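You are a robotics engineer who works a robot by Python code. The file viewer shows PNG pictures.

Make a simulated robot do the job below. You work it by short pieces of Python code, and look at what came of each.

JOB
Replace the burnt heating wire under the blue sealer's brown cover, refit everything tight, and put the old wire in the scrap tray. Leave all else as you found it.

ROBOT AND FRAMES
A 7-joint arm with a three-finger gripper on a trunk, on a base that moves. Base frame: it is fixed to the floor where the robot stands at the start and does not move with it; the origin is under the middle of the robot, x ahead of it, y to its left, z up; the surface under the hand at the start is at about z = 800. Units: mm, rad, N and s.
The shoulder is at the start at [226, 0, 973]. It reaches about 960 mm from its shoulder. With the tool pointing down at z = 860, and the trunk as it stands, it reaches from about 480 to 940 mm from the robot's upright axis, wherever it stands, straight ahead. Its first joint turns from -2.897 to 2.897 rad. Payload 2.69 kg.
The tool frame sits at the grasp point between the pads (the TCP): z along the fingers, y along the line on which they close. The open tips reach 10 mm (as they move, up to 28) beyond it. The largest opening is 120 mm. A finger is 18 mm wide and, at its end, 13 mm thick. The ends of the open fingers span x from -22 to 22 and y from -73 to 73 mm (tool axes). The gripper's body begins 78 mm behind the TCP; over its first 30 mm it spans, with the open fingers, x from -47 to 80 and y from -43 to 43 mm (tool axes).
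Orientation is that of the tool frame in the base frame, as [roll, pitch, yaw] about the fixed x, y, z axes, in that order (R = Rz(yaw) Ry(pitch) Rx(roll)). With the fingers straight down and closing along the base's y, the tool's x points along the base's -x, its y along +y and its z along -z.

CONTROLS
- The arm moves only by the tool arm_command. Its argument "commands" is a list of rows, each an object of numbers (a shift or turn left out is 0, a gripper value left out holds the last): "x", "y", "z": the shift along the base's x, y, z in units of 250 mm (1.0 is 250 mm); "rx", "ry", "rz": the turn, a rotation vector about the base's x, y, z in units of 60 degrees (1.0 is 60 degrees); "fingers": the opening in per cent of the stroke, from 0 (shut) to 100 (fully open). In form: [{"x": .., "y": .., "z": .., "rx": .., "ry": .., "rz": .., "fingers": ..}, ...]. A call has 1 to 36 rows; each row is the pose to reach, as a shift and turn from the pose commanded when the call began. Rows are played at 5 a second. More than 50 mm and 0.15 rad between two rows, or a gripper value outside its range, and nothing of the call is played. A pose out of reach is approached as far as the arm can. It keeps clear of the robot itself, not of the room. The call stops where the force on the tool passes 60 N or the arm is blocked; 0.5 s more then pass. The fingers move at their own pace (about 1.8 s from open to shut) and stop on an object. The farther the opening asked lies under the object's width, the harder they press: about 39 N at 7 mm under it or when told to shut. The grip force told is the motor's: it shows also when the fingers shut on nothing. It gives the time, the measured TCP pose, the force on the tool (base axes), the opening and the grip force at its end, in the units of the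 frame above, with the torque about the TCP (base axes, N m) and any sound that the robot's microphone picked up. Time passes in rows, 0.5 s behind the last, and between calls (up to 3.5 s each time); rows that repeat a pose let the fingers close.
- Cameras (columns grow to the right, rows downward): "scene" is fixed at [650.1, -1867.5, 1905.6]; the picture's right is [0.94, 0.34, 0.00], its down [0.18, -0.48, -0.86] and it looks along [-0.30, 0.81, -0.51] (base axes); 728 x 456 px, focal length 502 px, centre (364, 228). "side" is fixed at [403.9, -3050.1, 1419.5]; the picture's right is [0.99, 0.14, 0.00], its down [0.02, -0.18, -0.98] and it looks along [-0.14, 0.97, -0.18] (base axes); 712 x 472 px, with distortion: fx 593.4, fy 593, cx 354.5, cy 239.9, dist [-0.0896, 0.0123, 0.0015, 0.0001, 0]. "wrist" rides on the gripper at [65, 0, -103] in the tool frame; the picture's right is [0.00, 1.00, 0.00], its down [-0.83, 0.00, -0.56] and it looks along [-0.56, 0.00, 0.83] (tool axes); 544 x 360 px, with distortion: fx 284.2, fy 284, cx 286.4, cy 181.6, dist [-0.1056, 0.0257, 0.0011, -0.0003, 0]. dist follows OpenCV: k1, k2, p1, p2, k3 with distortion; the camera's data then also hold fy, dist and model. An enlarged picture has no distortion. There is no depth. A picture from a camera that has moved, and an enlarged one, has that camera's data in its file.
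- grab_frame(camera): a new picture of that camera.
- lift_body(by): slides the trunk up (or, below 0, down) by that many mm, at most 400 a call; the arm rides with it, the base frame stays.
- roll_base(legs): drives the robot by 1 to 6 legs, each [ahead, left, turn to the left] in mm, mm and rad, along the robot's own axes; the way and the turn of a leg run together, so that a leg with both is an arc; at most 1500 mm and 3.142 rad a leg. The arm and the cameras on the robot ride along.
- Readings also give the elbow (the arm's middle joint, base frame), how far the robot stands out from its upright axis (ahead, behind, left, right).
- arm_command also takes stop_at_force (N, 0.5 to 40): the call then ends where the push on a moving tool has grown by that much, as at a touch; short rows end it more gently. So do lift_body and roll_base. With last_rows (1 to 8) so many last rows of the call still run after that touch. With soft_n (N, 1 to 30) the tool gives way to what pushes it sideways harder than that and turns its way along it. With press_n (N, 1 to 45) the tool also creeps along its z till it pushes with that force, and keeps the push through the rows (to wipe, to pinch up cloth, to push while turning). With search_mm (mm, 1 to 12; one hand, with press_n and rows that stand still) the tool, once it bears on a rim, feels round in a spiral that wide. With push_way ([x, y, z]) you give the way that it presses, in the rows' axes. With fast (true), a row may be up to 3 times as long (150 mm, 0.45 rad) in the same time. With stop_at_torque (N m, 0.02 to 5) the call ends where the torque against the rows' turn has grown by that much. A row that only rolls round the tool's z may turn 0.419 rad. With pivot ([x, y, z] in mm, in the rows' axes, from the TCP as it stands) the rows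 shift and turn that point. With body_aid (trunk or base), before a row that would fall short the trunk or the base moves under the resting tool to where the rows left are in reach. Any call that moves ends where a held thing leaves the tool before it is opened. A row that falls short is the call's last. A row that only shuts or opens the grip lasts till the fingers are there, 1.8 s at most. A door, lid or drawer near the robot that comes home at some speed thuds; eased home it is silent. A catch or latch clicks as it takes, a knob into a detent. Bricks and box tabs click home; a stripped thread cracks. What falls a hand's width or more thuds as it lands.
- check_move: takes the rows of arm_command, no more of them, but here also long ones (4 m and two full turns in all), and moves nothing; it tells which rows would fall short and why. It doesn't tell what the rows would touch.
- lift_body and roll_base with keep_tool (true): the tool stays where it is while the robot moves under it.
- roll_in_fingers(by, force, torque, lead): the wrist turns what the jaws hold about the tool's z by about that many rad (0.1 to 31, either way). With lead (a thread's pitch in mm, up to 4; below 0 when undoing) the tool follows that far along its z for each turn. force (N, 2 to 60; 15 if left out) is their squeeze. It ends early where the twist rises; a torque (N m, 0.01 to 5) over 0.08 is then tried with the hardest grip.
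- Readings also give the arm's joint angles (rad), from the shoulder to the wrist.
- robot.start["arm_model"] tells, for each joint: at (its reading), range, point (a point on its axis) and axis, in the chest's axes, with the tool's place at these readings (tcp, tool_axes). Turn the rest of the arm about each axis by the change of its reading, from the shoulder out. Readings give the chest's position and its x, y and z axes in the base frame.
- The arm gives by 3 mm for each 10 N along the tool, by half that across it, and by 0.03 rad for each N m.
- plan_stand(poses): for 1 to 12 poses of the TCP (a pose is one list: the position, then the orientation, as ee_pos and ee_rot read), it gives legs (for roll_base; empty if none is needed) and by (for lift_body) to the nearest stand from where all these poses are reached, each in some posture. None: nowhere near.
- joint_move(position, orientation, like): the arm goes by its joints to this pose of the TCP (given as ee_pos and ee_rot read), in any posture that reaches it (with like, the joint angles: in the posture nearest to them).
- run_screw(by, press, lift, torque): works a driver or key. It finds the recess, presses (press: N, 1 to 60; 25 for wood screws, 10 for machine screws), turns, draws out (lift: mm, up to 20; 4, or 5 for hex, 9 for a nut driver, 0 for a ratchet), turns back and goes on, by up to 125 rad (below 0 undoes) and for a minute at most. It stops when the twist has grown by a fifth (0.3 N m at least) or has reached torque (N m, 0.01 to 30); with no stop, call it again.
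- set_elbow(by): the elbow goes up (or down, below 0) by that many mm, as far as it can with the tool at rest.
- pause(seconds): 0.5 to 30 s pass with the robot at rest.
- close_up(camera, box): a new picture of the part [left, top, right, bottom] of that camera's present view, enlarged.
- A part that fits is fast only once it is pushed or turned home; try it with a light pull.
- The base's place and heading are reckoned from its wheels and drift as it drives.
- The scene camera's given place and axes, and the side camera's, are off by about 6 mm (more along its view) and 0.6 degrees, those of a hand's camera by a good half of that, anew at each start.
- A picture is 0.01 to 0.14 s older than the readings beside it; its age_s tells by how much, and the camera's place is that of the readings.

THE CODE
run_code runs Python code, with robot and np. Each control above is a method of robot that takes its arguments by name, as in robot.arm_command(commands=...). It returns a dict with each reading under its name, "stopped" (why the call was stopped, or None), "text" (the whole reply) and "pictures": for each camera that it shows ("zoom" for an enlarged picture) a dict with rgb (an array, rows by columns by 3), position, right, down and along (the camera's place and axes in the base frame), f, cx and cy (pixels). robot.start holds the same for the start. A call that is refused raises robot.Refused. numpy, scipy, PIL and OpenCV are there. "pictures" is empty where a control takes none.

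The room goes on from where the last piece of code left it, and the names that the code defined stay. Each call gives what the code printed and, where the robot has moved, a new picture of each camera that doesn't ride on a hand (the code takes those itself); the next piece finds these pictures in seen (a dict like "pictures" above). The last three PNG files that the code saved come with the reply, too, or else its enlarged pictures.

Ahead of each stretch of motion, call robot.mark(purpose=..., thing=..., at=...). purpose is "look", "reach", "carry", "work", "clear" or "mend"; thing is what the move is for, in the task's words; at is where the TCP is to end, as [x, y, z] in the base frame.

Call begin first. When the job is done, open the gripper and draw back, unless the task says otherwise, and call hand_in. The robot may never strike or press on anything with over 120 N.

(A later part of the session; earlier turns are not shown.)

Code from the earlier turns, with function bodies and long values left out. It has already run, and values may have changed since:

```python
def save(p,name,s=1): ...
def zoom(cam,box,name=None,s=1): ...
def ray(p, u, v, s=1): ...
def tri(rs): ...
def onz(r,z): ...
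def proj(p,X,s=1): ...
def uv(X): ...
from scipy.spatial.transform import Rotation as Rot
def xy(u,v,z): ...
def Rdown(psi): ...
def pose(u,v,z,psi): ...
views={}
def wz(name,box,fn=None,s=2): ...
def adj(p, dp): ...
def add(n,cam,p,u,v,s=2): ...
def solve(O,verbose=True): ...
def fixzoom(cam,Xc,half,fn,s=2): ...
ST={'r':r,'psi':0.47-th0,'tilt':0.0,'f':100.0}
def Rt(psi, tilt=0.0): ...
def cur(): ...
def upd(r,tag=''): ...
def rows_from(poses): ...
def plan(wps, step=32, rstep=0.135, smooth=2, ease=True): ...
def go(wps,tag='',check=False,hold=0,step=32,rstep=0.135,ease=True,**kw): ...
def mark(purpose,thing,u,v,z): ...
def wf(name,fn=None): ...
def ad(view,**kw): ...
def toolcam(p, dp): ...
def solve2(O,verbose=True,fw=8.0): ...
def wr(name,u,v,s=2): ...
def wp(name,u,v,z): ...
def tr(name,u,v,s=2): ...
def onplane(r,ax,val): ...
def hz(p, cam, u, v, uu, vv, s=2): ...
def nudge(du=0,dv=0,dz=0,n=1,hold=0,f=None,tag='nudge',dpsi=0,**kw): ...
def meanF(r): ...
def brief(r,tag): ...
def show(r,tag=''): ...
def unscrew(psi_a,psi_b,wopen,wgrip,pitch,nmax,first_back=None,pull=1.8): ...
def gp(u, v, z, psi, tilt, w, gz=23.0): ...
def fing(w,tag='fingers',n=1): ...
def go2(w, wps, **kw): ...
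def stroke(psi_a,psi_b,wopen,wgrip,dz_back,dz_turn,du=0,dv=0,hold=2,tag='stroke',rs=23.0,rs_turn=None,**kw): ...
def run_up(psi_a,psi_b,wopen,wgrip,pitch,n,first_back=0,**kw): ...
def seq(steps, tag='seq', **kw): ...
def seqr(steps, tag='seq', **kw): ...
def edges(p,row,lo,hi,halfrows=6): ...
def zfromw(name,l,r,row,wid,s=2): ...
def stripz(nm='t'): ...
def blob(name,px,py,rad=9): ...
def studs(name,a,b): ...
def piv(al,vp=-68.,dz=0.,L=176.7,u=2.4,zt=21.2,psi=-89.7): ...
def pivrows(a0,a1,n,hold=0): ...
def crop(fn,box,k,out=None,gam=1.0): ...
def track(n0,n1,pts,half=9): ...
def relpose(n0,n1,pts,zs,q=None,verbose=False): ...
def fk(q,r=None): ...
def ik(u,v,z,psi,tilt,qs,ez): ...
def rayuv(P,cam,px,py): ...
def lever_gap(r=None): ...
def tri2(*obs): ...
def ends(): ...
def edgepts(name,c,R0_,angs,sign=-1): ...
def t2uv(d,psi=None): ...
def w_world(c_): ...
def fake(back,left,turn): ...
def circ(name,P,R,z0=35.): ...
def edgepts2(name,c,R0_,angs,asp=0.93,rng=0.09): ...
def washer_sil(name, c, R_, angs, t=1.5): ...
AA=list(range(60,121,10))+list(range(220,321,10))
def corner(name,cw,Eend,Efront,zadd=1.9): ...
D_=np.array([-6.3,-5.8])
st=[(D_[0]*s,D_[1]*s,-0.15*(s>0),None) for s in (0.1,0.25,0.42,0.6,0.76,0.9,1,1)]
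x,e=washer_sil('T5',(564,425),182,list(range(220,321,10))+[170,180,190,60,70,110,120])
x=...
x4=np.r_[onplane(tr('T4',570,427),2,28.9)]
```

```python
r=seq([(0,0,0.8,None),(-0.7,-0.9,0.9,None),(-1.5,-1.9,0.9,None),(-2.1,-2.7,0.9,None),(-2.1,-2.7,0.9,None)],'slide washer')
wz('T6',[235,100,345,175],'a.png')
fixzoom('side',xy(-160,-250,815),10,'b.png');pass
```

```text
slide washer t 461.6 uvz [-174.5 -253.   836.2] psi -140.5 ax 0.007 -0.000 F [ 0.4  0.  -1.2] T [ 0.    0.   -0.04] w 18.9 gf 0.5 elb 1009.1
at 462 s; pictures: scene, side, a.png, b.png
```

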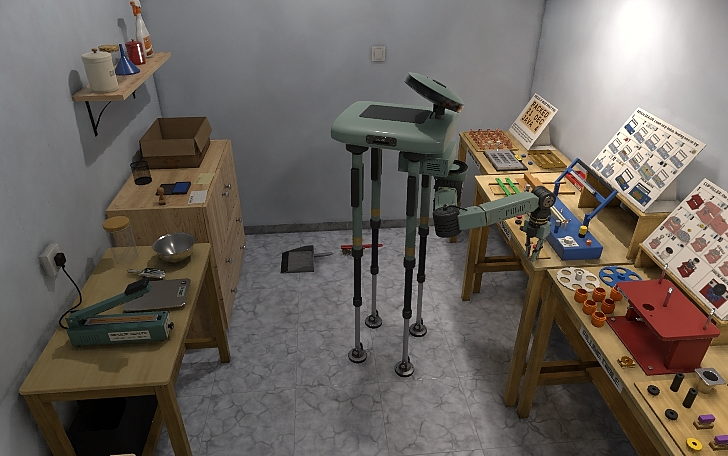

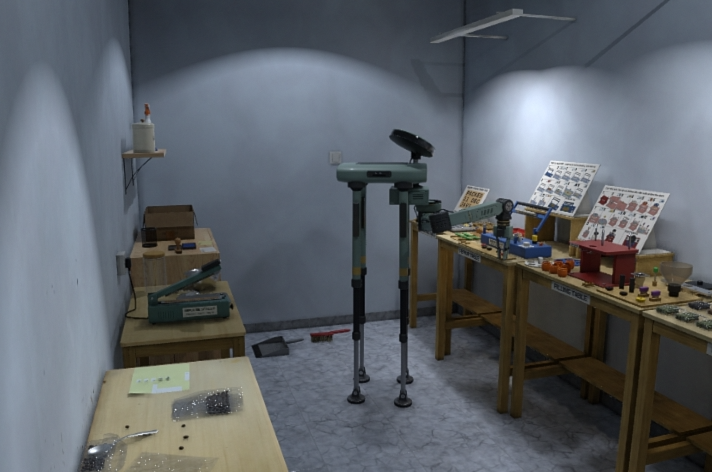

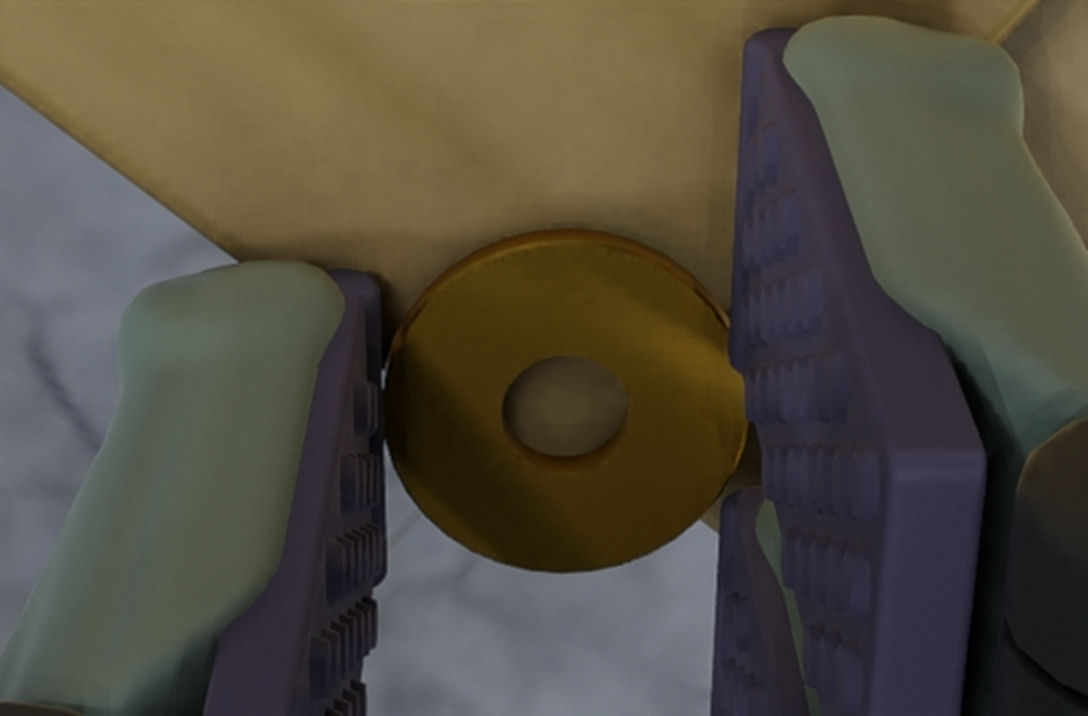

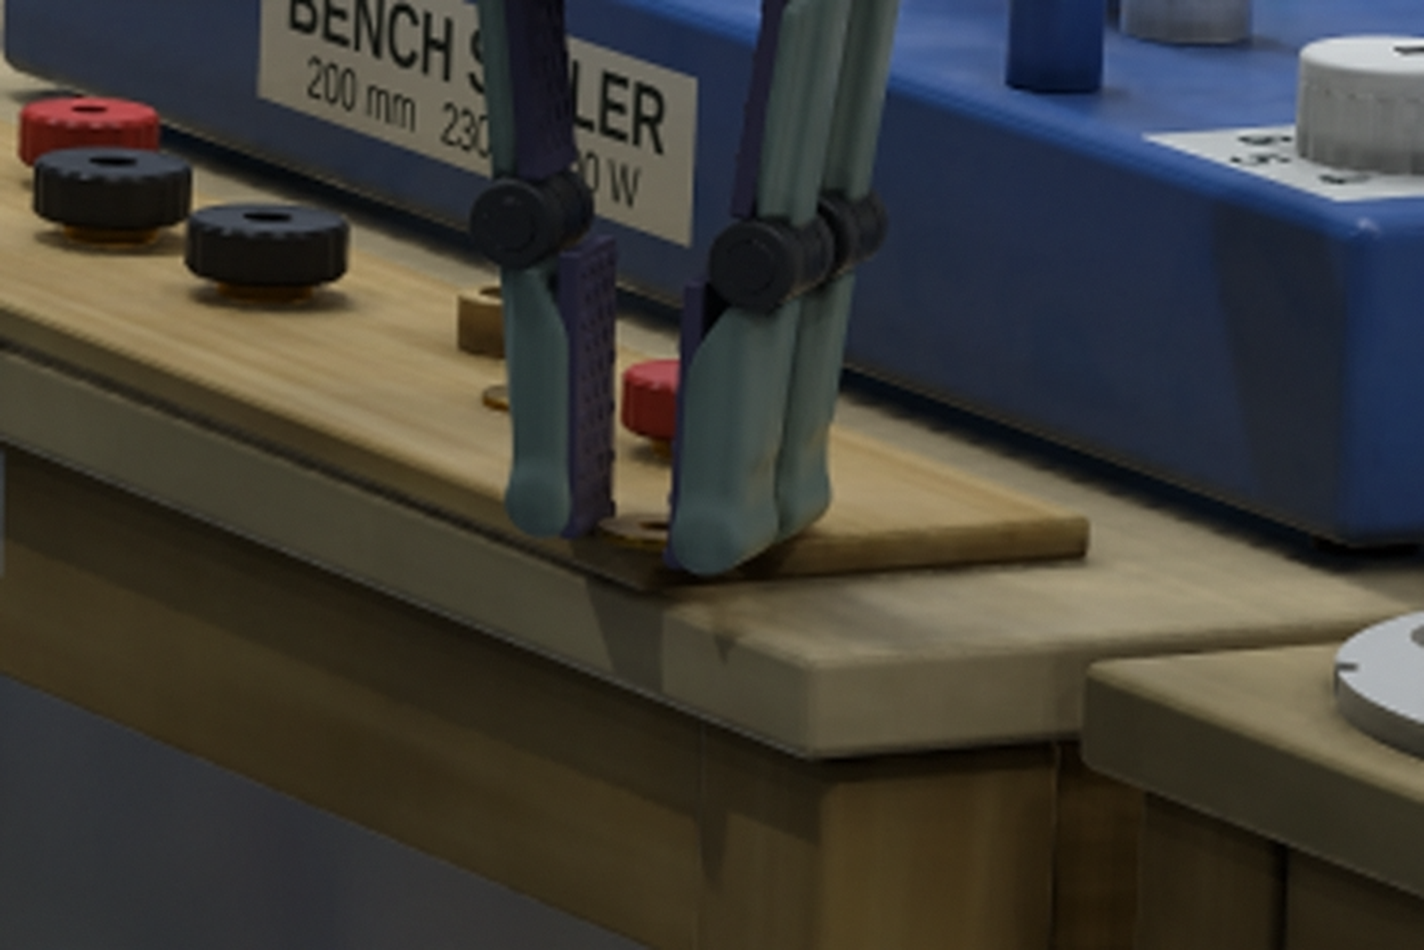

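```python
x=np.r_[onplane(tr('T6',566,413),2,29.0)]
corner('T6',x,((1037,3),(1002,43)),((2,85),(238,261)))
# model of the tips at the corner: overlap at the three contacts for a given stance
def overlaps(a,b,th,ps,ro,t=1.5,r=2.5,plank=6.5):
    th,ps,ro=np.radians([th,ps,ro])
    # frame: washer centre on plank top; X,Y = horizontal tool axes; Z up
    R=Rot.from_rotvec([0,-ps,0])*Rot.from_rotvec([-ro,0,0])   # +x end up, +y side down
    e_end=np.array([np.cos(th),np.sin(th)]);e_fr=np.array([np.sin(th),-np.cos(th)])
    worst=-1e9;lim=''
    for nm,xs,ys in (('single',(-9+r,9-r),(-10-13+r,-10-r)),('dblin',(4+r,22-r),(8.5+r,21.5-r)),('dblout',(-22+r,-4-r),(8.5+r,21.5-r))):
        g=np.array(np.meshgrid(np.linspace(*xs,40),np.linspace(*ys,9),[r])).reshape(3,-1).T;g=R.apply(g)
        su=g[:,:2]@e_end+a;sv=g[:,:2]@e_fr+b   # distances inside the front edge / the end edge
        d=np.hypot(np.minimum(su,0),np.minimum(sv,0));need=np.where(d<r,np.sqrt(np.maximum(r*r-d*d,0)),-1e9)-g[:,2]
        dt=np.maximum(2-su,0);need2=np.where(dt<r,np.sqrt(np.maximum(r*r-dt*dt,0))-plank,-1e9)-g[:,2]
        if need.max()>worst: worst=need.max();lim=nm
        if need2.max()>worst: worst=need2.max();lim=nm+'/table'
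    C=np.array([[0,-10,t],[4.9,8.7,t],[-4.9,8.7,t]])-[0,0,worst]
    return np.round(R.inv().apply(C)[:,2],2),round(-worst,2),lim
for a_,b_ in ((4.8,4.9),(3.3,3.3),(3.6,3.0),(3.0,3.0)):
    best=max(((overlaps(a_,b_,th,ps,ro)[0].min(),th,ps,ro) for th in (30,35,40,45) for ps in (12,15,18,21,25) for ro in (0,2,4,6,8)))
    print(a_,b_,best,overlaps(a_,b_,*best[1:]),'| 40/14.5/1.3',overlaps(a_,b_,40,14.5,1.3))
```

```text
end [[32.02, -4.28], [29.44, -4.38]] front [[-4.92, 33.87], [-5.0, 18.74]]
4.8 4.9 (np.float64(1.97), 30, 15, 4) (array([1.97, 2.01, 4.54]), np.float64(1.27), 'dblout/table') | 40/14.5/1.3 (array([2.31, 1.51, 3.96]), np.float64(1.12), 'dblout/table')
3.3 3.3 (np.float64(2.42), 30, 15, 4) (array([2.42, 2.46, 4.99]), np.float64(1.73), 'dblout/table') | 40/14.5/1.3 (array([2.6 , 1.8 , 4.25]), np.float64(1.42), 'dblout/table')
3.6 3.0 (np.float64(2.33), 30, 15, 4) (array([2.33, 2.37, 4.9 ]), np.float64(1.64), 'dblout/table') | 40/14.5/1.3 (array([2.51, 1.7 , 4.16]), np.float64(1.32), 'dblout/table')
3.0 3.0 (np.float64(2.51), 30, 15, 4) (array([2.51, 2.55, 5.08]), np.float64(1.82), 'dblout/table') | 40/14.5/1.3 (array([2.7 , 1.9 , 4.35]), np.float64(1.53), 'dblout/table')
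at 462 s; pictures: none, as the robot has not moved
```

```python
def overlaps2(a,b,th,ps,ro,mirror,t=1.5,r=2.5,plank=6.5,dx=0):
    th,ps,ro=np.radians([th,ps,ro])
    R=Rot.from_rotvec([0,-ps,0])*Rot.from_rotvec([-ro,0,0])
    e1=np.array([np.cos(th),np.sin(th)]);e2=np.array([np.sin(th),-np.cos(th)])
    e_u,e_v=(e2,e1) if mirror else (e1,e2)
    worst=-1e9;lim=''
    for nm,xs,ys in (('single',(-9+r,9-r),(-10-13+r,-10-r)),('dblin',(4+r,22-r),(8.5+r,21.5-r)),('dblout',(-22+r,-4-r),(8.5+r,21.5-r))):
        g=np.array(np.meshgrid(np.linspace(*xs,40),np.linspace(*ys,9),[r])).reshape(3,-1).T;g=R.apply(g)
        su=g[:,:2]@e_u+a;sv=g[:,:2]@e_v+b
        d=np.hypot(np.minimum(su,0),np.minimum(sv,0));need=np.where(d<r,np.sqrt(np.maximum(r*r-d*d,0)),-1e9)-g[:,2]
        dt=np.maximum(2-su,0);need2=np.where(dt<r,np.sqrt(np.maximum(r*r-dt*dt,0))-plank,-1e9)-g[:,2]
        if need.max()>worst: worst=need.max();lim=nm
        if need2.max()>worst: worst=need2.max();lim=nm+'/table'
    C=np.array([[0,-10,t],[4.9,8.7,t],[-4.9,8.7,t]])-[0,0,worst]
    return np.round(R.inv().apply(C)[:,2],2),round(-worst,2),lim
for m in (0,1):
  for a_,b_ in ((4.95,4.3),(3.8,3.3),(3.2,3.2)):
    L=sorted(((overlaps2(a_,b_,th,ps,ro,m)[0].min(),th,ps,ro) for th in (15,20,25,30,35,40,45) for ps in (9,12,15,18,21,25,30,35) for ro in (0,2,4,6,8,11,14)),reverse=True)[:3]
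    for best in L: print(m,a_,b_,best[1:],overlaps2(a_,b_,*best[1:],m))
```

```text
0 4.95 4.3 (30, 15, 4) (array([1.92, 1.96, 4.49]), np.float64(1.22), 'dblout/table')
0 4.95 4.3 (30, 12, 4) (array([1.9 , 2.19, 4.22]), np.float64(1.16), 'single')
0 4.95 4.3 (35, 9, 2) (array([1.96, 1.85, 3.38]), np.float64(0.84), 'single')
0 3.8 3.3 (30, 15, 4) (array([2.27, 2.31, 4.84]), np.float64(1.58), 'dblout/table')
0 3.8 3.3 (30, 12, 4) (array([2.17, 2.46, 4.5 ]), np.float64(1.44), 'single')
0 3.8 3.3 (35, 9, 2) (array([2.19, 2.07, 3.61]), np.float64(1.07), 'single')
0 3.2 3.2 (30, 15, 4) (array([2.45, 2.49, 5.02]), np.float64(1.76), 'dblout/table')
0 3.2 3.2 (30, 12, 4) (array([2.32, 2.61, 4.64]), np.float64(1.59), 'single')
0 3.2 3.2 (35, 9, 2) (array([2.29, 2.17, 3.71]), np.float64(1.17), 'dblin')
1 4.95 4.3 (30, 35, 8) (array([2.52, 2.34, 7.9 ]), np.float64(3.32), 'single')
1 4.95 4.3 (30, 30, 8) (array([2.29, 2.47, 7.32]), np.float64(2.8), 'dblin')
1 4.95 4.3 (30, 25, 6) (array([2.39, 2.28, 6.4 ]), np.float64(2.31), 'single')
1 3.8 3.3 (30, 30, 8) (array([3.04, 3.22, 8.07]), np.float64(3.67), 'single')
1 3.8 3.3 (30, 25, 8) (array([2.79, 3.34, 7.44]), np.float64(3.16), 'dblin')
1 3.8 3.3 (30, 25, 6) (array([2.87, 2.77, 6.89]), np.float64(2.85), 'single')
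1 3.2 3.2 (35, 30, 6) (array([3.68, 3.2 , 8.07]), np.float64(3.99), 'single')
1 3.2 3.2 (30, 30, 8) (array([3.11, 3.28, 8.13]), np.float64(3.74), 'single')
1 3.2 3.2 (35, 25, 6) (array([3.11, 3.01, 7.13]), np.float64(3.11), 'dblin')
at 462 s; pictures: none, as the robot has not moved
```

```python
for m in (0,1):
  for a_,b_ in ((3.2,3.2),(3.0,3.0),(3.6,2.6)):
    L=sorted(((overlaps2(a_,b_,th,ps,ro,m,r=3,plank=6.1)[0].min(),th,ps,ro) for th in (22,26,30,34,38) for ps in ((11,12.5,14,15.5,17) if m==0 else (20,25,30)) for ro in (2,3,4,5,6,7,8)),reverse=True)[:3]
    for best in L: print(m,a_,b_,best[1:],overlaps2(a_,b_,*best[1:],m,r=3,plank=6.1))
```

```text
0 3.2 3.2 (34, 12.5, 3) (array([2.62, 2.54, 4.66]), np.float64(1.72), 'single')
0 3.2 3.2 (30, 12.5, 4) (array([2.43, 2.68, 4.79]), np.float64(1.71), 'single')
0 3.2 3.2 (34, 11, 3) (array([2.42, 2.47, 4.34]), np.float64(1.51), 'dblin')
0 3.0 3.0 (34, 12.5, 3) (array([2.67, 2.59, 4.71]), np.float64(1.78), 'single')
0 3.0 3.0 (34, 11, 3) (array([2.49, 2.54, 4.4 ]), np.float64(1.58), 'dblin')
0 3.0 3.0 (30, 12.5, 4) (array([2.48, 2.73, 4.84]), np.float64(1.77), 'single')
0 3.6 2.6 (34, 12.5, 3) (array([2.52, 2.44, 4.55]), np.float64(1.62), 'single')
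0 3.6 2.6 (34, 11, 3) (array([2.42, 2.47, 4.33]), np.float64(1.5), 'single')
0 3.6 2.6 (30, 12.5, 4) (array([2.33, 2.58, 4.69]), np.float64(1.61), 'single')
1 3.2 3.2 (34, 30, 7) (array([3.55, 3.4 , 8.26]), np.float64(4.05), 'single/table')
1 3.2 3.2 (34, 30, 8) (array([3.39, 3.56, 8.42]), np.float64(4.07), 'dblin')
1 3.2 3.2 (34, 25, 6) (array([3.48, 3.37, 7.49]), np.float64(3.52), 'dblin')
1 3.0 3.0 (34, 30, 8) (array([3.53, 3.71, 8.56]), np.float64(4.24), 'single/table')
1 3.0 3.0 (34, 25, 6) (array([3.58, 3.47, 7.59]), np.float64(3.63), 'single')
1 3.0 3.0 (34, 30, 7) (array([3.55, 3.4 , 8.26]), np.float64(4.05), 'single/table')
1 3.6 2.6 (30, 30, 8) (array([3.53, 3.71, 8.56]), np.float64(4.24), 'single/table')
1 3.6 2.6 (30, 30, 7) (array([3.55, 3.4 , 8.26]), np.float64(4.05), 'single/table')
1 3.6 2.6 (30, 25, 7) (array([3.37, 3.6 , 7.71]), np.float64(3.6), 'single')
at 462 s; pictures: none, as the robot has not moved
```

```python
rz=np.radians(-5.5)
r=seqr([(-0.8,-0.5,0,0,0,rz*.5,None),(-1.6,-1.0,0,0,0,rz,None),(-1.6,-1.0,0,0,0,rz,None)],'slide washer');ST['psi']+=rz
wz('T7',[235,100,345,175],'a.png');wz('T7w',[200,75,380,195],'b.png');pass
```

```text
slide washer t 462.4 uvz [-175.6 -254.7  835.9] psi -145.8 ax 0.006 -0.002 F [ 0.3 -0.3  0.2] T [0.02 0.01 0.  ] w 18.9 gf 0.3 elb 1009.0
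at 462 s; pictures: scene, side, a.png, b.png
```

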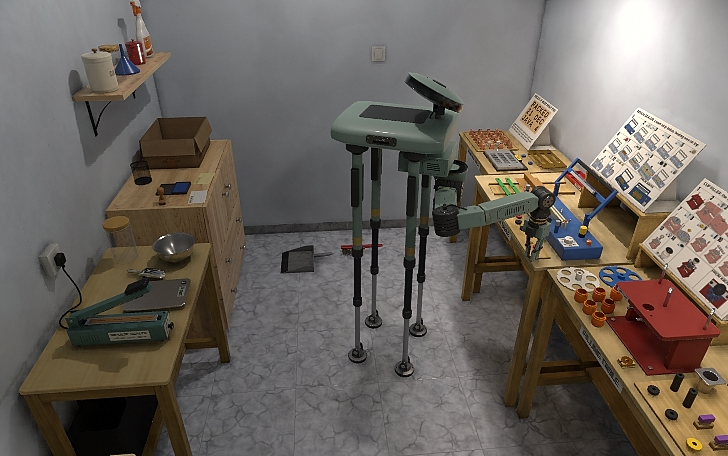

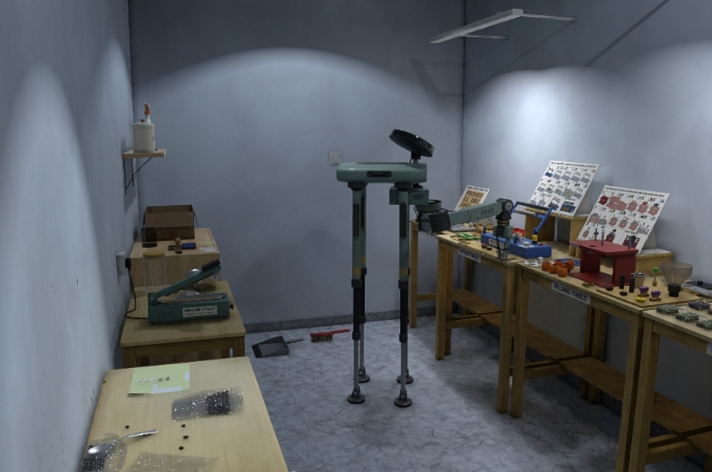

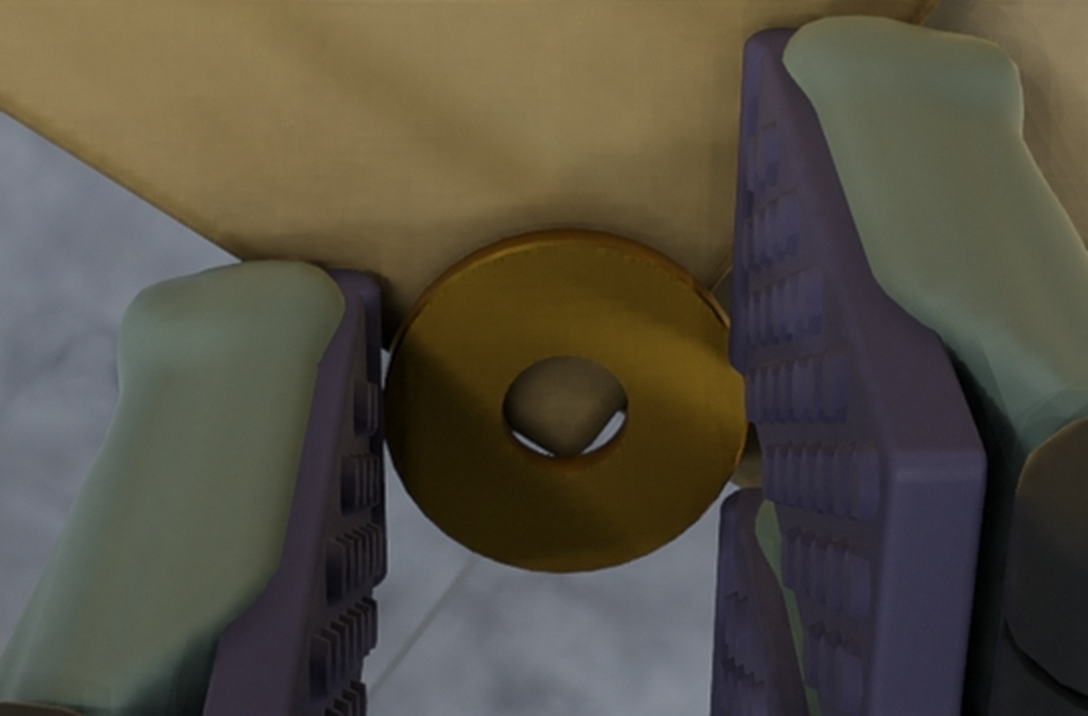

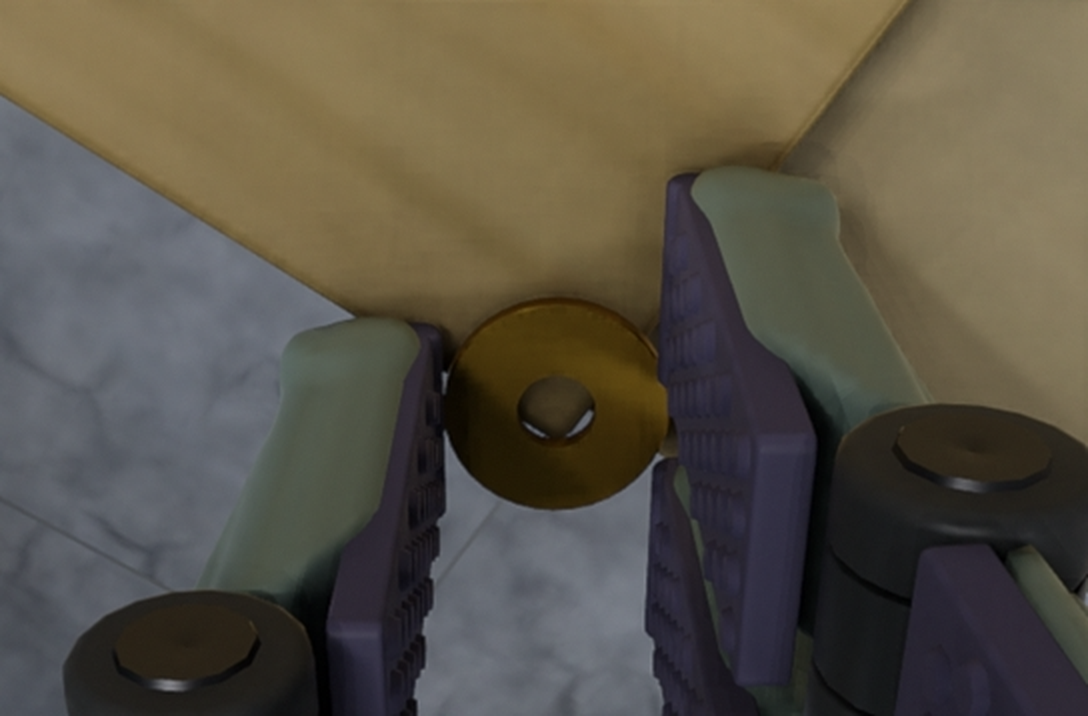

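```python
x=np.r_[onplane(tr('T7',566,413),2,29.0)];print(x)
corner('T7',x,((938,3),(920,24),(712,287),(617,410),(583,453)),((2,111),(243,260),(384,347),(514,432),(550,453)))
print('hole r',[np.round(np.linalg.norm((onplane(tr('T7',*p),2,29.0)-x)[:2]),2) for p in ((503,413),(629,413),(566,356),(566,471))])
print('outer r',[np.round(np.linalg.norm((onplane(tr('T7',*p),2,29.0)-x)[:2]),2) for p in ((386,408),(748,408),(566,243),(566,573))])
def rows_abs(L):
    # L: list of (dp (base mm), Rot delta, width) relative to the commanded pose
    rows=[]
    for d,Rr,w in L:
        q=Rr.as_rotvec()/(np.pi/3);row=dict(x=float(d[0]/250),y=float(d[1]/250),z=float(d[2]/250),rx=float(q[0]),ry=float(q[1]),rz=float(q[2]))
        if w is not None: row['fingers']=w/1.2;ST['f']=w/1.2
        rows.append(row)
    return rows
def pitch_rows(psi,ps,ro,shift,steps):
    # rotate about the tip centre; steps: (fraction, dz, width); shift: horizontal tool-axes shift of the tip centre
    R0_=Rt(np.radians(psi));Xh=R0_.apply([1,0,0]);Yh=R0_.apply([0,1,0]);tip=R0_.apply([0,0,27.0]);L=[]
    for s,dz,w in steps:
        Rr=Rot.from_rotvec(Yh*np.radians(ps*s))*Rot.from_rotvec(Xh*np.radians(ro*s))
        d=tip-Rr.apply(tip)+(Xh*shift[0]+Yh*shift[1])*min(1,s*1.5)+np.array([0,0,dz]);L.append((d,Rr,w))
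    return L
L=pitch_rows(-145.8,12.5,3,(0,0),[(1,0,22)]);Rn=L[0][1]*Rt(np.radians(-145.8))
print('x end z',Rn.apply([1,0,0])[2],'y side z',Rn.apply([0,1,0])[2],L[0][0])
print(robot.check_move(commands=rows_abs(L))['text']);ST['f']=18.4/1.2
```

```text
[ 0.36  0.67 29.  ]
end [[28.67, -3.05], [27.32, -2.98], [9.83, -2.78], [0.99, -2.79], [-2.24, -2.76]] front [[-3.02, 33.53], [-3.06, 18.93], [-3.07, 9.94], [-3.33, 1.17], [-3.28, -1.23]]
hole r [np.float64(3.45), np.float64(3.45), np.float64(3.4), np.float64(3.55)]
outer r [np.float64(9.84), np.float64(9.94), np.float64(9.87), np.float64(10.02)]
x end z 0.21643961393810288 y side z -0.05109538510878951 [-1.77 -5.74 -0.68]
every row is in reach
at 462 s; pictures: scene, side
```

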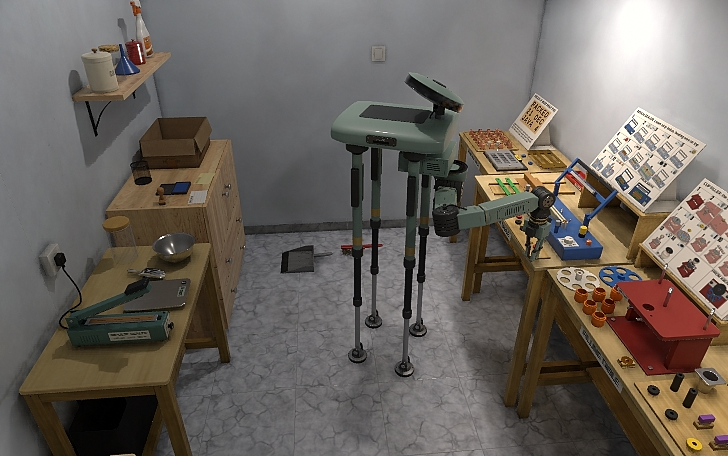

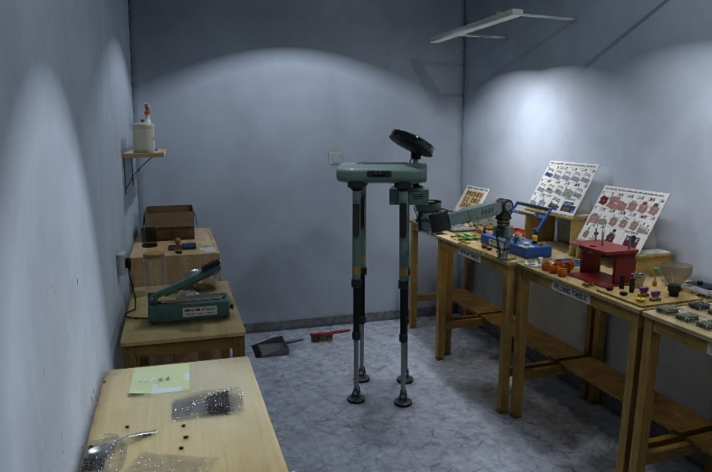

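```python
mark('reach','right washer',-180,-258,834)
L=pitch_rows(-145.8,12.5,3,(2.0,0),[(0,0.3,25),(0,0.5,25),(0.25,0.7,25),(0.55,0.7,25),(0.85,0.3,25),(1,0,25),(1,0,25)])
r=upd(robot.arm_command(commands=rows_abs(L)),'pitch')
wz('T8',[235,100,345,175],'a.png')
fixzoom('side',xy(-160,-250,815),10,'b.png')
crop('b.png',(440,420,860,640),3.4,'c.png',0.75);pass
```

```text
pitch t 464.4 uvz [-178.8 -257.7  834.4] psi -145.0 ax 0.159 0.167 F [ 0.4  0.3 -0.5] T [ 0.03 -0.   -0.02] w 24.3 gf 0.1 elb 971.6
at 464 s; pictures: scene, side, a.png, b.png, c.png
```

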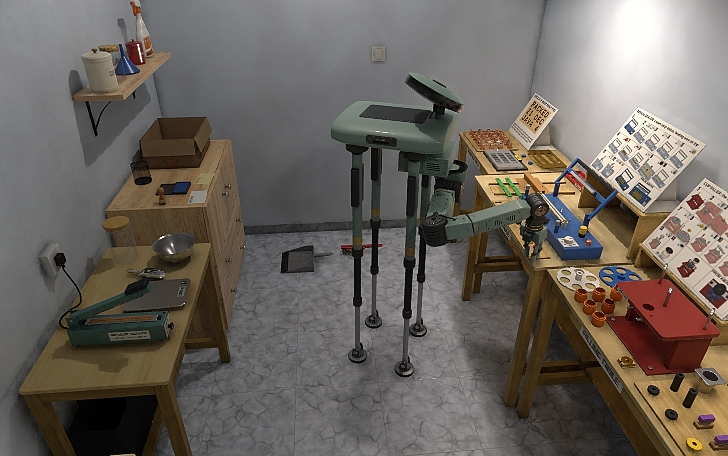

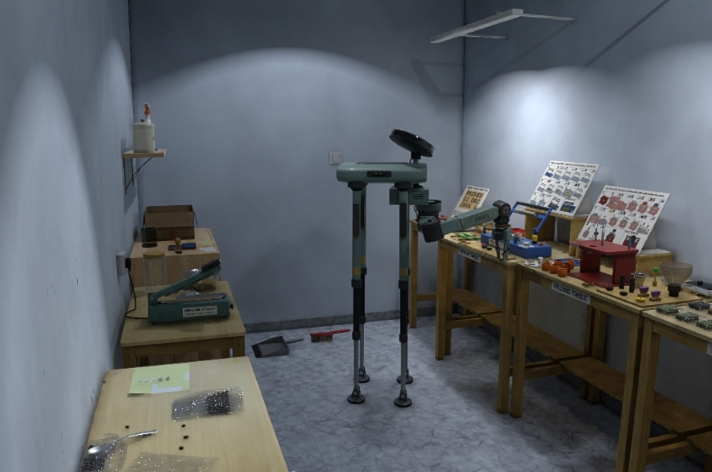

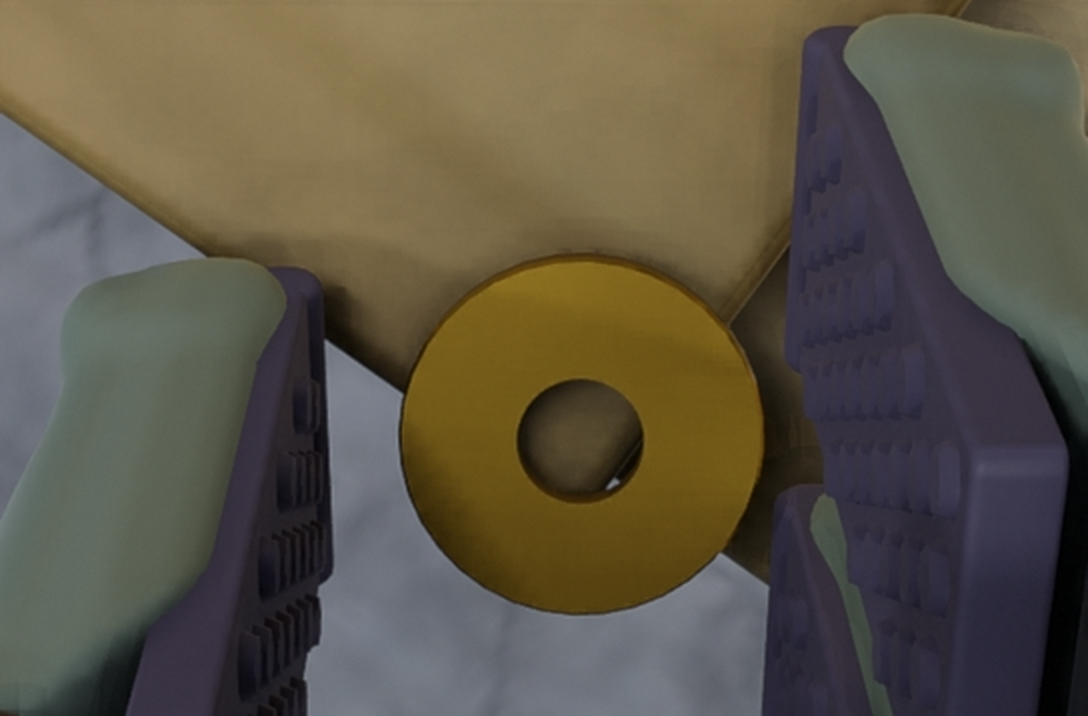

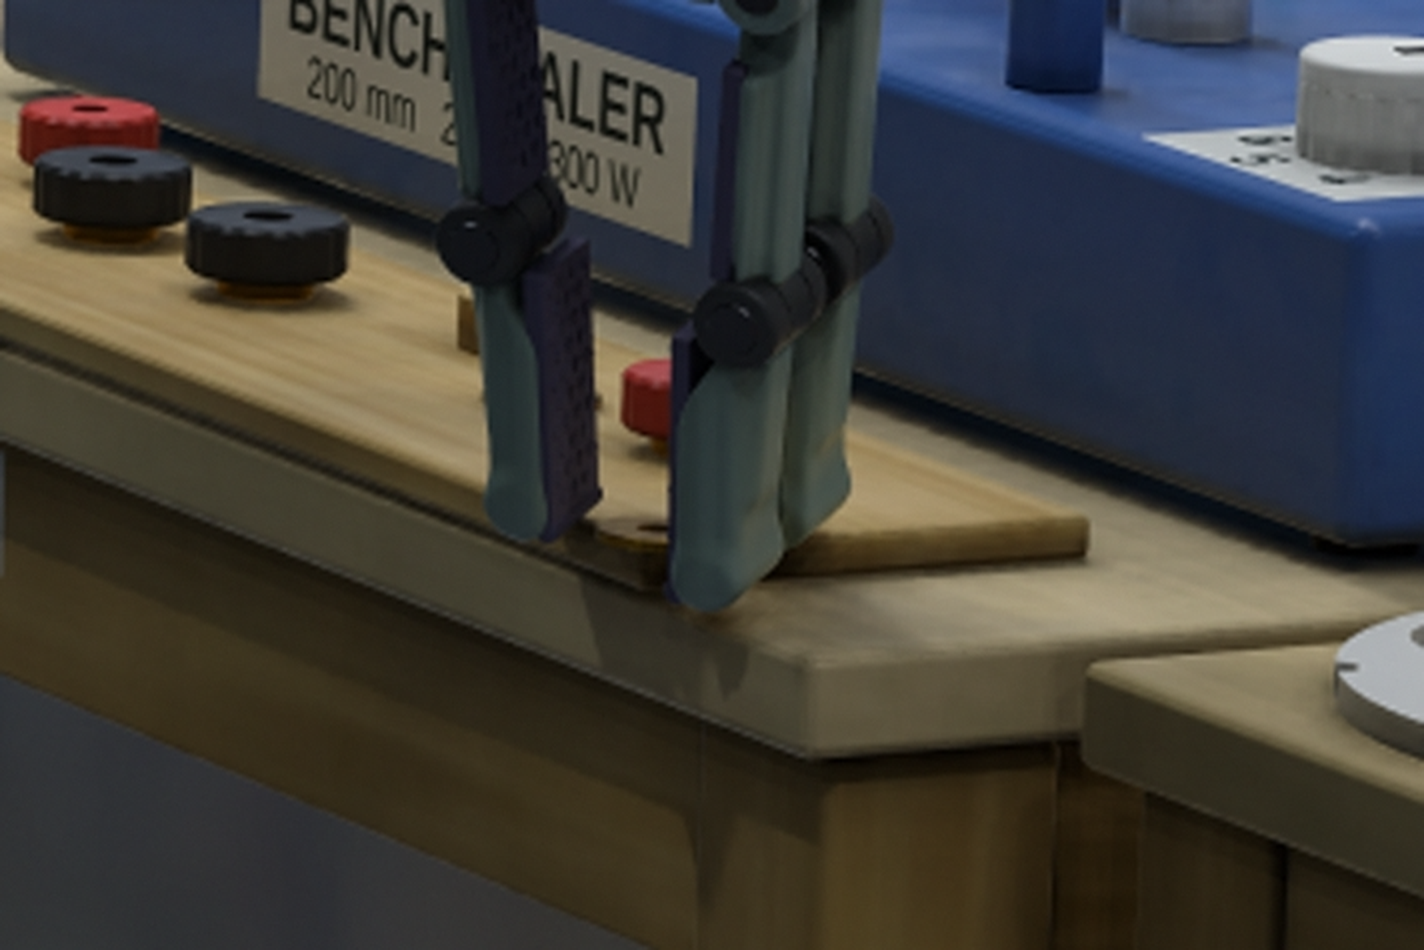

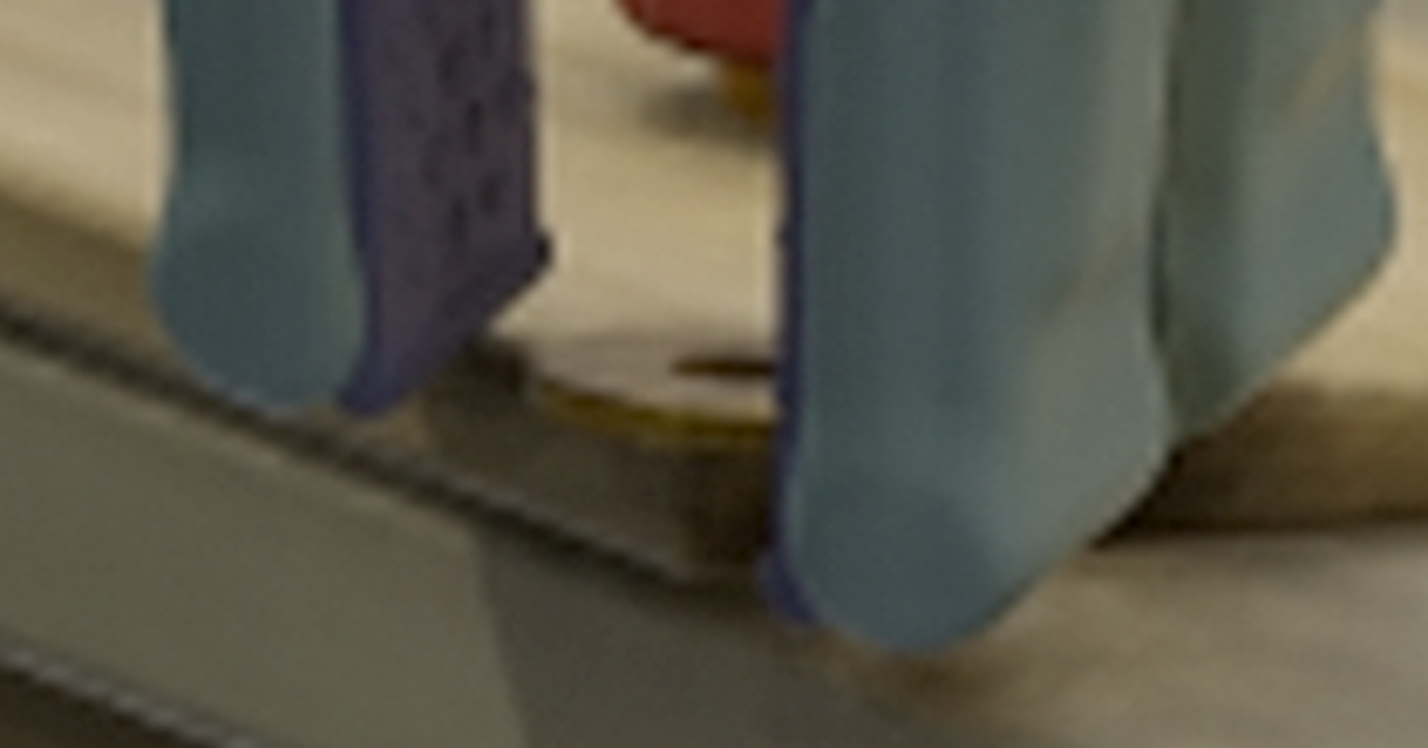

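```python
print(ST['psi'],ST['tilt'],cur())
print({k:v for k,v in ST['r'].items() if k not in ('pictures','text')})
wf('now_full','a.png')
wz('now_z',[235,100,345,175],'b.png')
```

```text
-2.5311551020727188 0.0 (array([ 717.5, -148.2,  834.4]), Rotation.from_matrix(array([[ 0.5 ,  0.87,  0.07],
                            [ 0.84, -0.5 ,  0.22],
                            [ 0.23, -0.05, -0.97]])))
{'stopped': None, 'clock': 464.4, 'ee_pos': [717.5, -148.2, 834.4], 'ee_rot': [-3.093, -0.228, 1.037], 'contact_force': [0.2, 0.4, -0.5], 'ft_torque': [0.03, 0.01, -0.02], 'gripper_width': 24.3, 'gripper_force': 0.1, 'joint angles': [1.614, 1.566, -1.288, 2.072, -1.279, 1.649, -0.518], 'elbow': [377.5, -334.1, 971.6], "joints allow a turn about the tool's z of": [2.793, -2.443], 'trunk travel left (down, up)': [-540.0, 73.0], 'robot x, y, heading': [126.4, 25.2, 0.022], 'stands out': [633.0, 306.0, 306.0, 424.0], 'chest position': [252.4, 23.5, 963.0], 'chest axes': [[0.9997, 0.0226, 0.0], [-0.0226, 0.9997, 0.0], [0.0, 0.0, 1.0]]}
at 464 s; pictures: a.png, b.png
```

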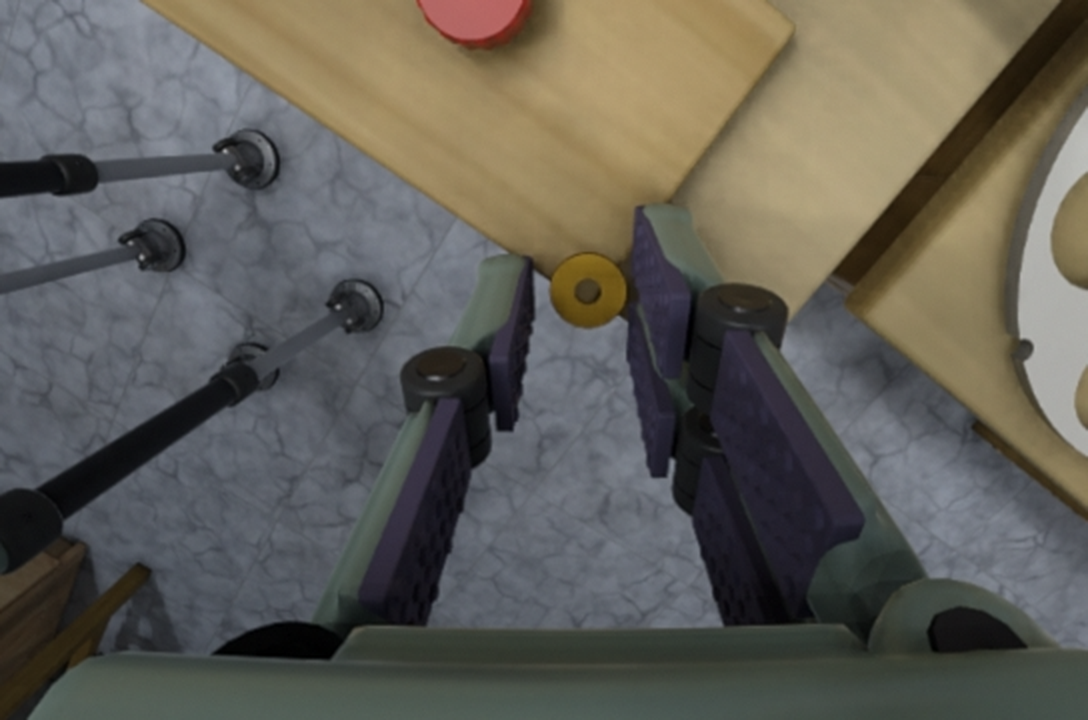

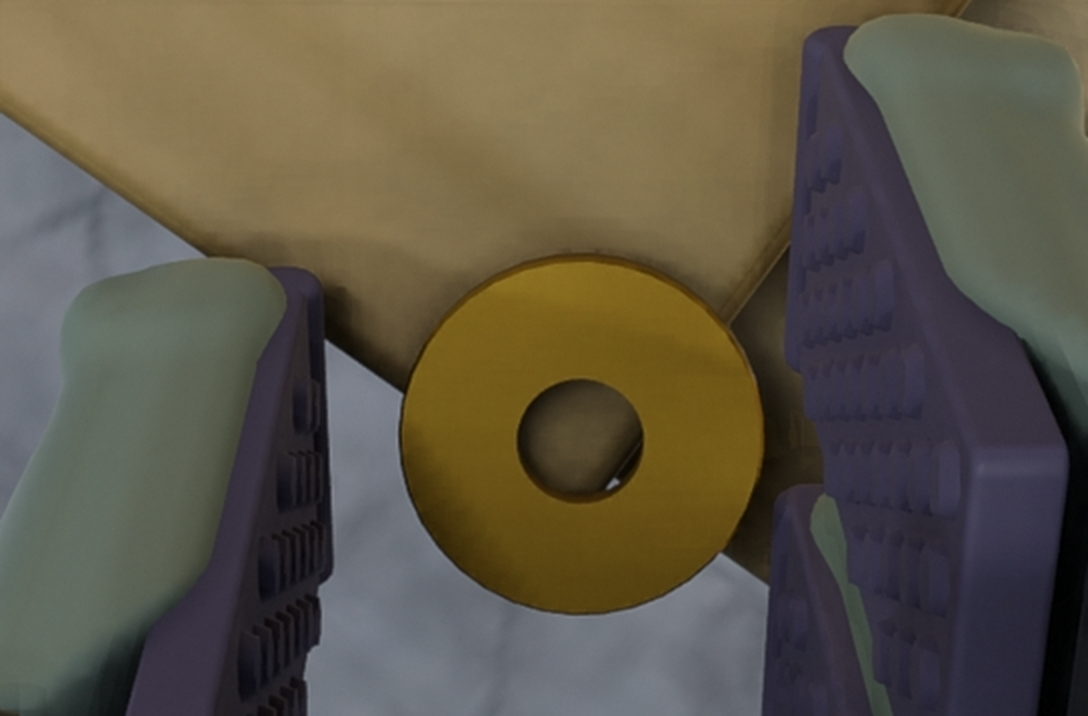

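```python
mark('reach','right washer',-178.3,-258.4,832.6)
r=seq([(0.3,-0.45,-0.8,None),(0.5,-0.75,-1.7,None),(0.5,-0.75,-1.7,None),(0.5,-0.75,-1.7,None)],'down')
print(meanF(r))
wz('c1',[235,100,345,175],'a.png')
```

```text
down t 465.3 uvz [-178.  -259.2  834. ] psi -145.0 ax 0.157 0.166 F [-0.9 -0.3  1.6] T [ 0.02 -0.01  0.  ] w 25.1 gf 0.4 elb 970.0 
[-0.86 -0.3   1.57]
at 465 s; pictures: scene, side, a.png
```

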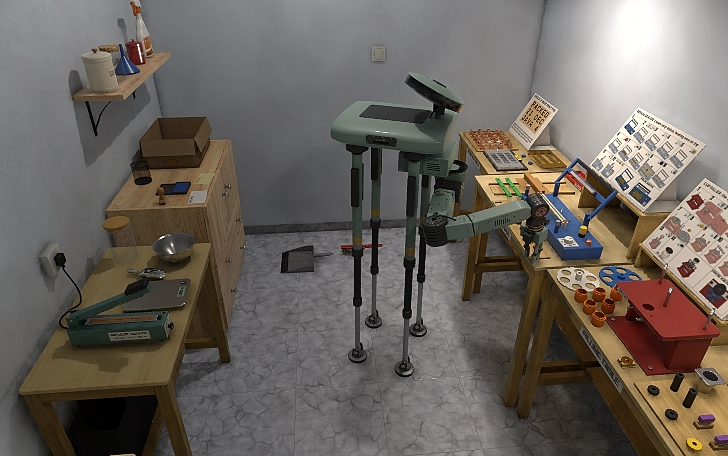

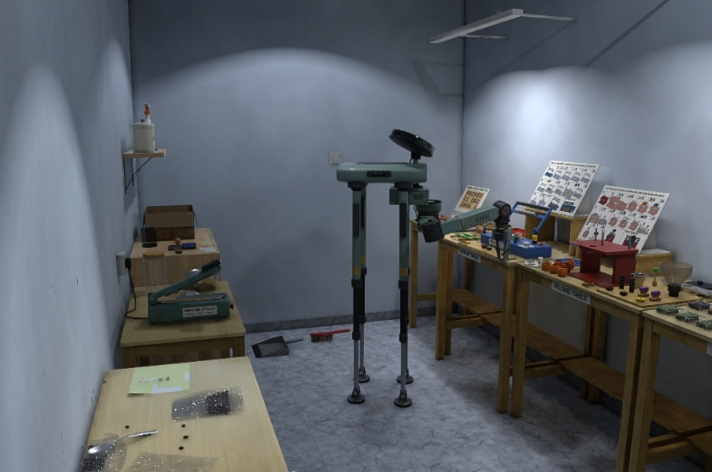

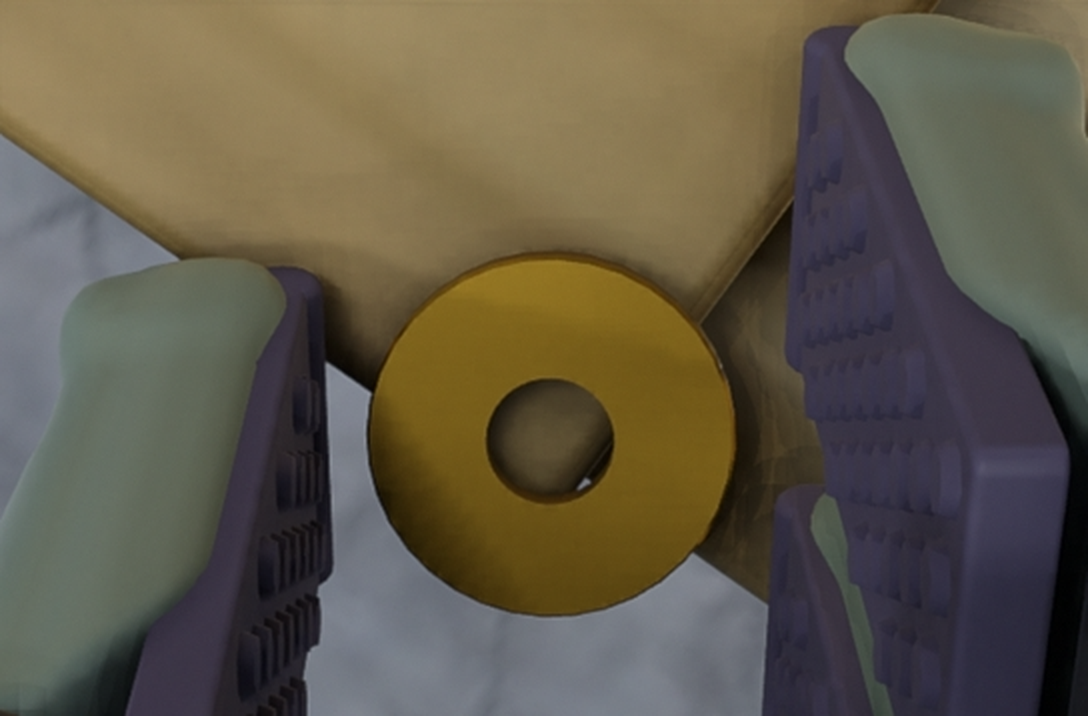

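```python
import cv2
def washer_edge(name):
    im=views[name]['rgb'].astype(float)
    hsv=cv2.cvtColor(views[name]['rgb'],cv2.COLOR_RGB2HSV)
    m=((hsv[...,1]>175)&(hsv[...,0]>10)&(hsv[...,0]<30)&(hsv[...,2]>35)).astype(np.uint8)
    m=cv2.morphologyEx(m,cv2.MORPH_OPEN,np.ones((3,3)))
    cs,_=cv2.findContours(m,cv2.RETR_EXTERNAL,cv2.CHAIN_APPROX_NONE)
    c=max(cs,key=cv2.contourArea);e=cv2.fitEllipse(c);return e
for n in ('washL_hand','now_z','c1'):
    try: print(n,views[n]['rgb'].shape,views[n]['f'],washer_edge(n))
    except Exception as e: print(n,e)
save(views['washL_hand'],'b.png',2)
```

```text
washL_hand (358, 544, 3) 1110.1 ((282.5341491699219, 242.69590759277344), (133.05796813964844, 140.9119415283203), 81.49791717529297)
now_z (358, 544, 3) 1336.8 ((290.9566345214844, 215.86297607421875), (177.7285614013672, 179.83216857910156), 97.22859954833984)
c1 (358, 544, 3) 1336.8 ((275.85809326171875, 215.77098083496094), (179.25070190429688, 181.5833740234375), 113.94865417480469)
at 465 s; pictures: b.png
```

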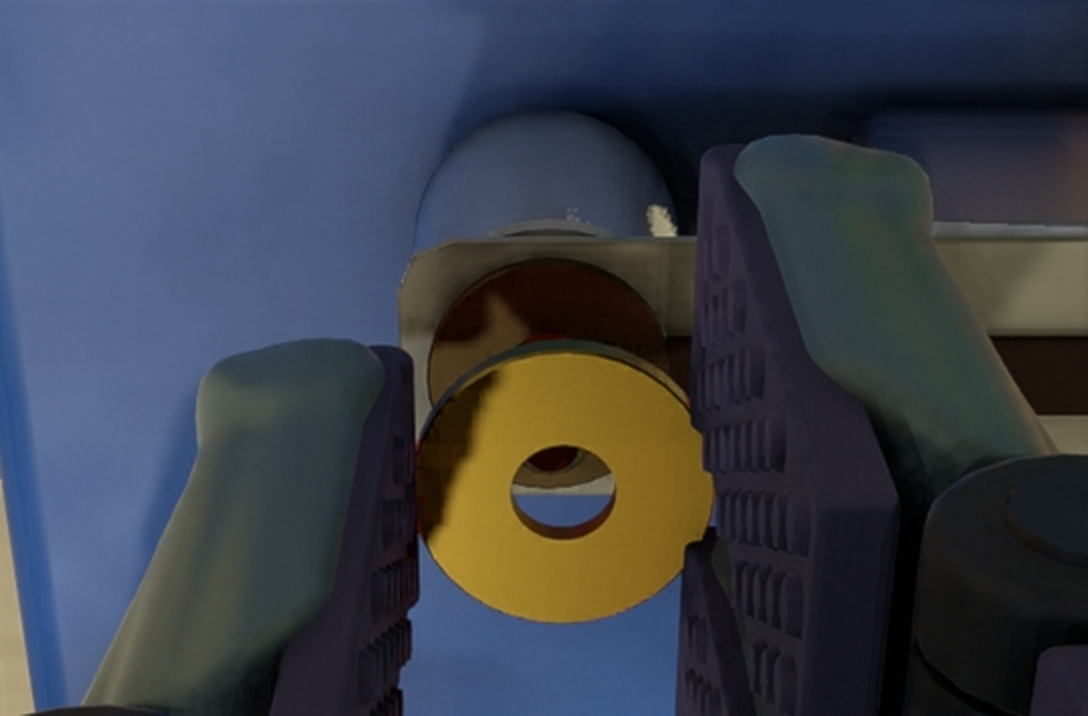

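```python
mark('reach','right washer',-178.0,-259.0,834)
r=seq([(0,0,0,21.5),(0,0,0,21.5),(-0.1,0.15,0.1,16.0),(-0.1,0.15,0.1,16.0),(-0.1,0.15,0.1,16.0),(-0.1,0.15,0.1,16.0)],'close')
print(meanF(r))
wz('c2',[235,100,345,175],'a.png')
```

```text
close t 466.9 uvz [-178.3 -258.8  834.2] psi -145.5 ax 0.155 0.160 F [-0.4  0.3  0.8] T [0.   0.01 0.02] w 18.6 gf 10.5 elb 970.4 
[-0.38  0.33  0.81]
at 467 s; pictures: scene, side, a.png
```

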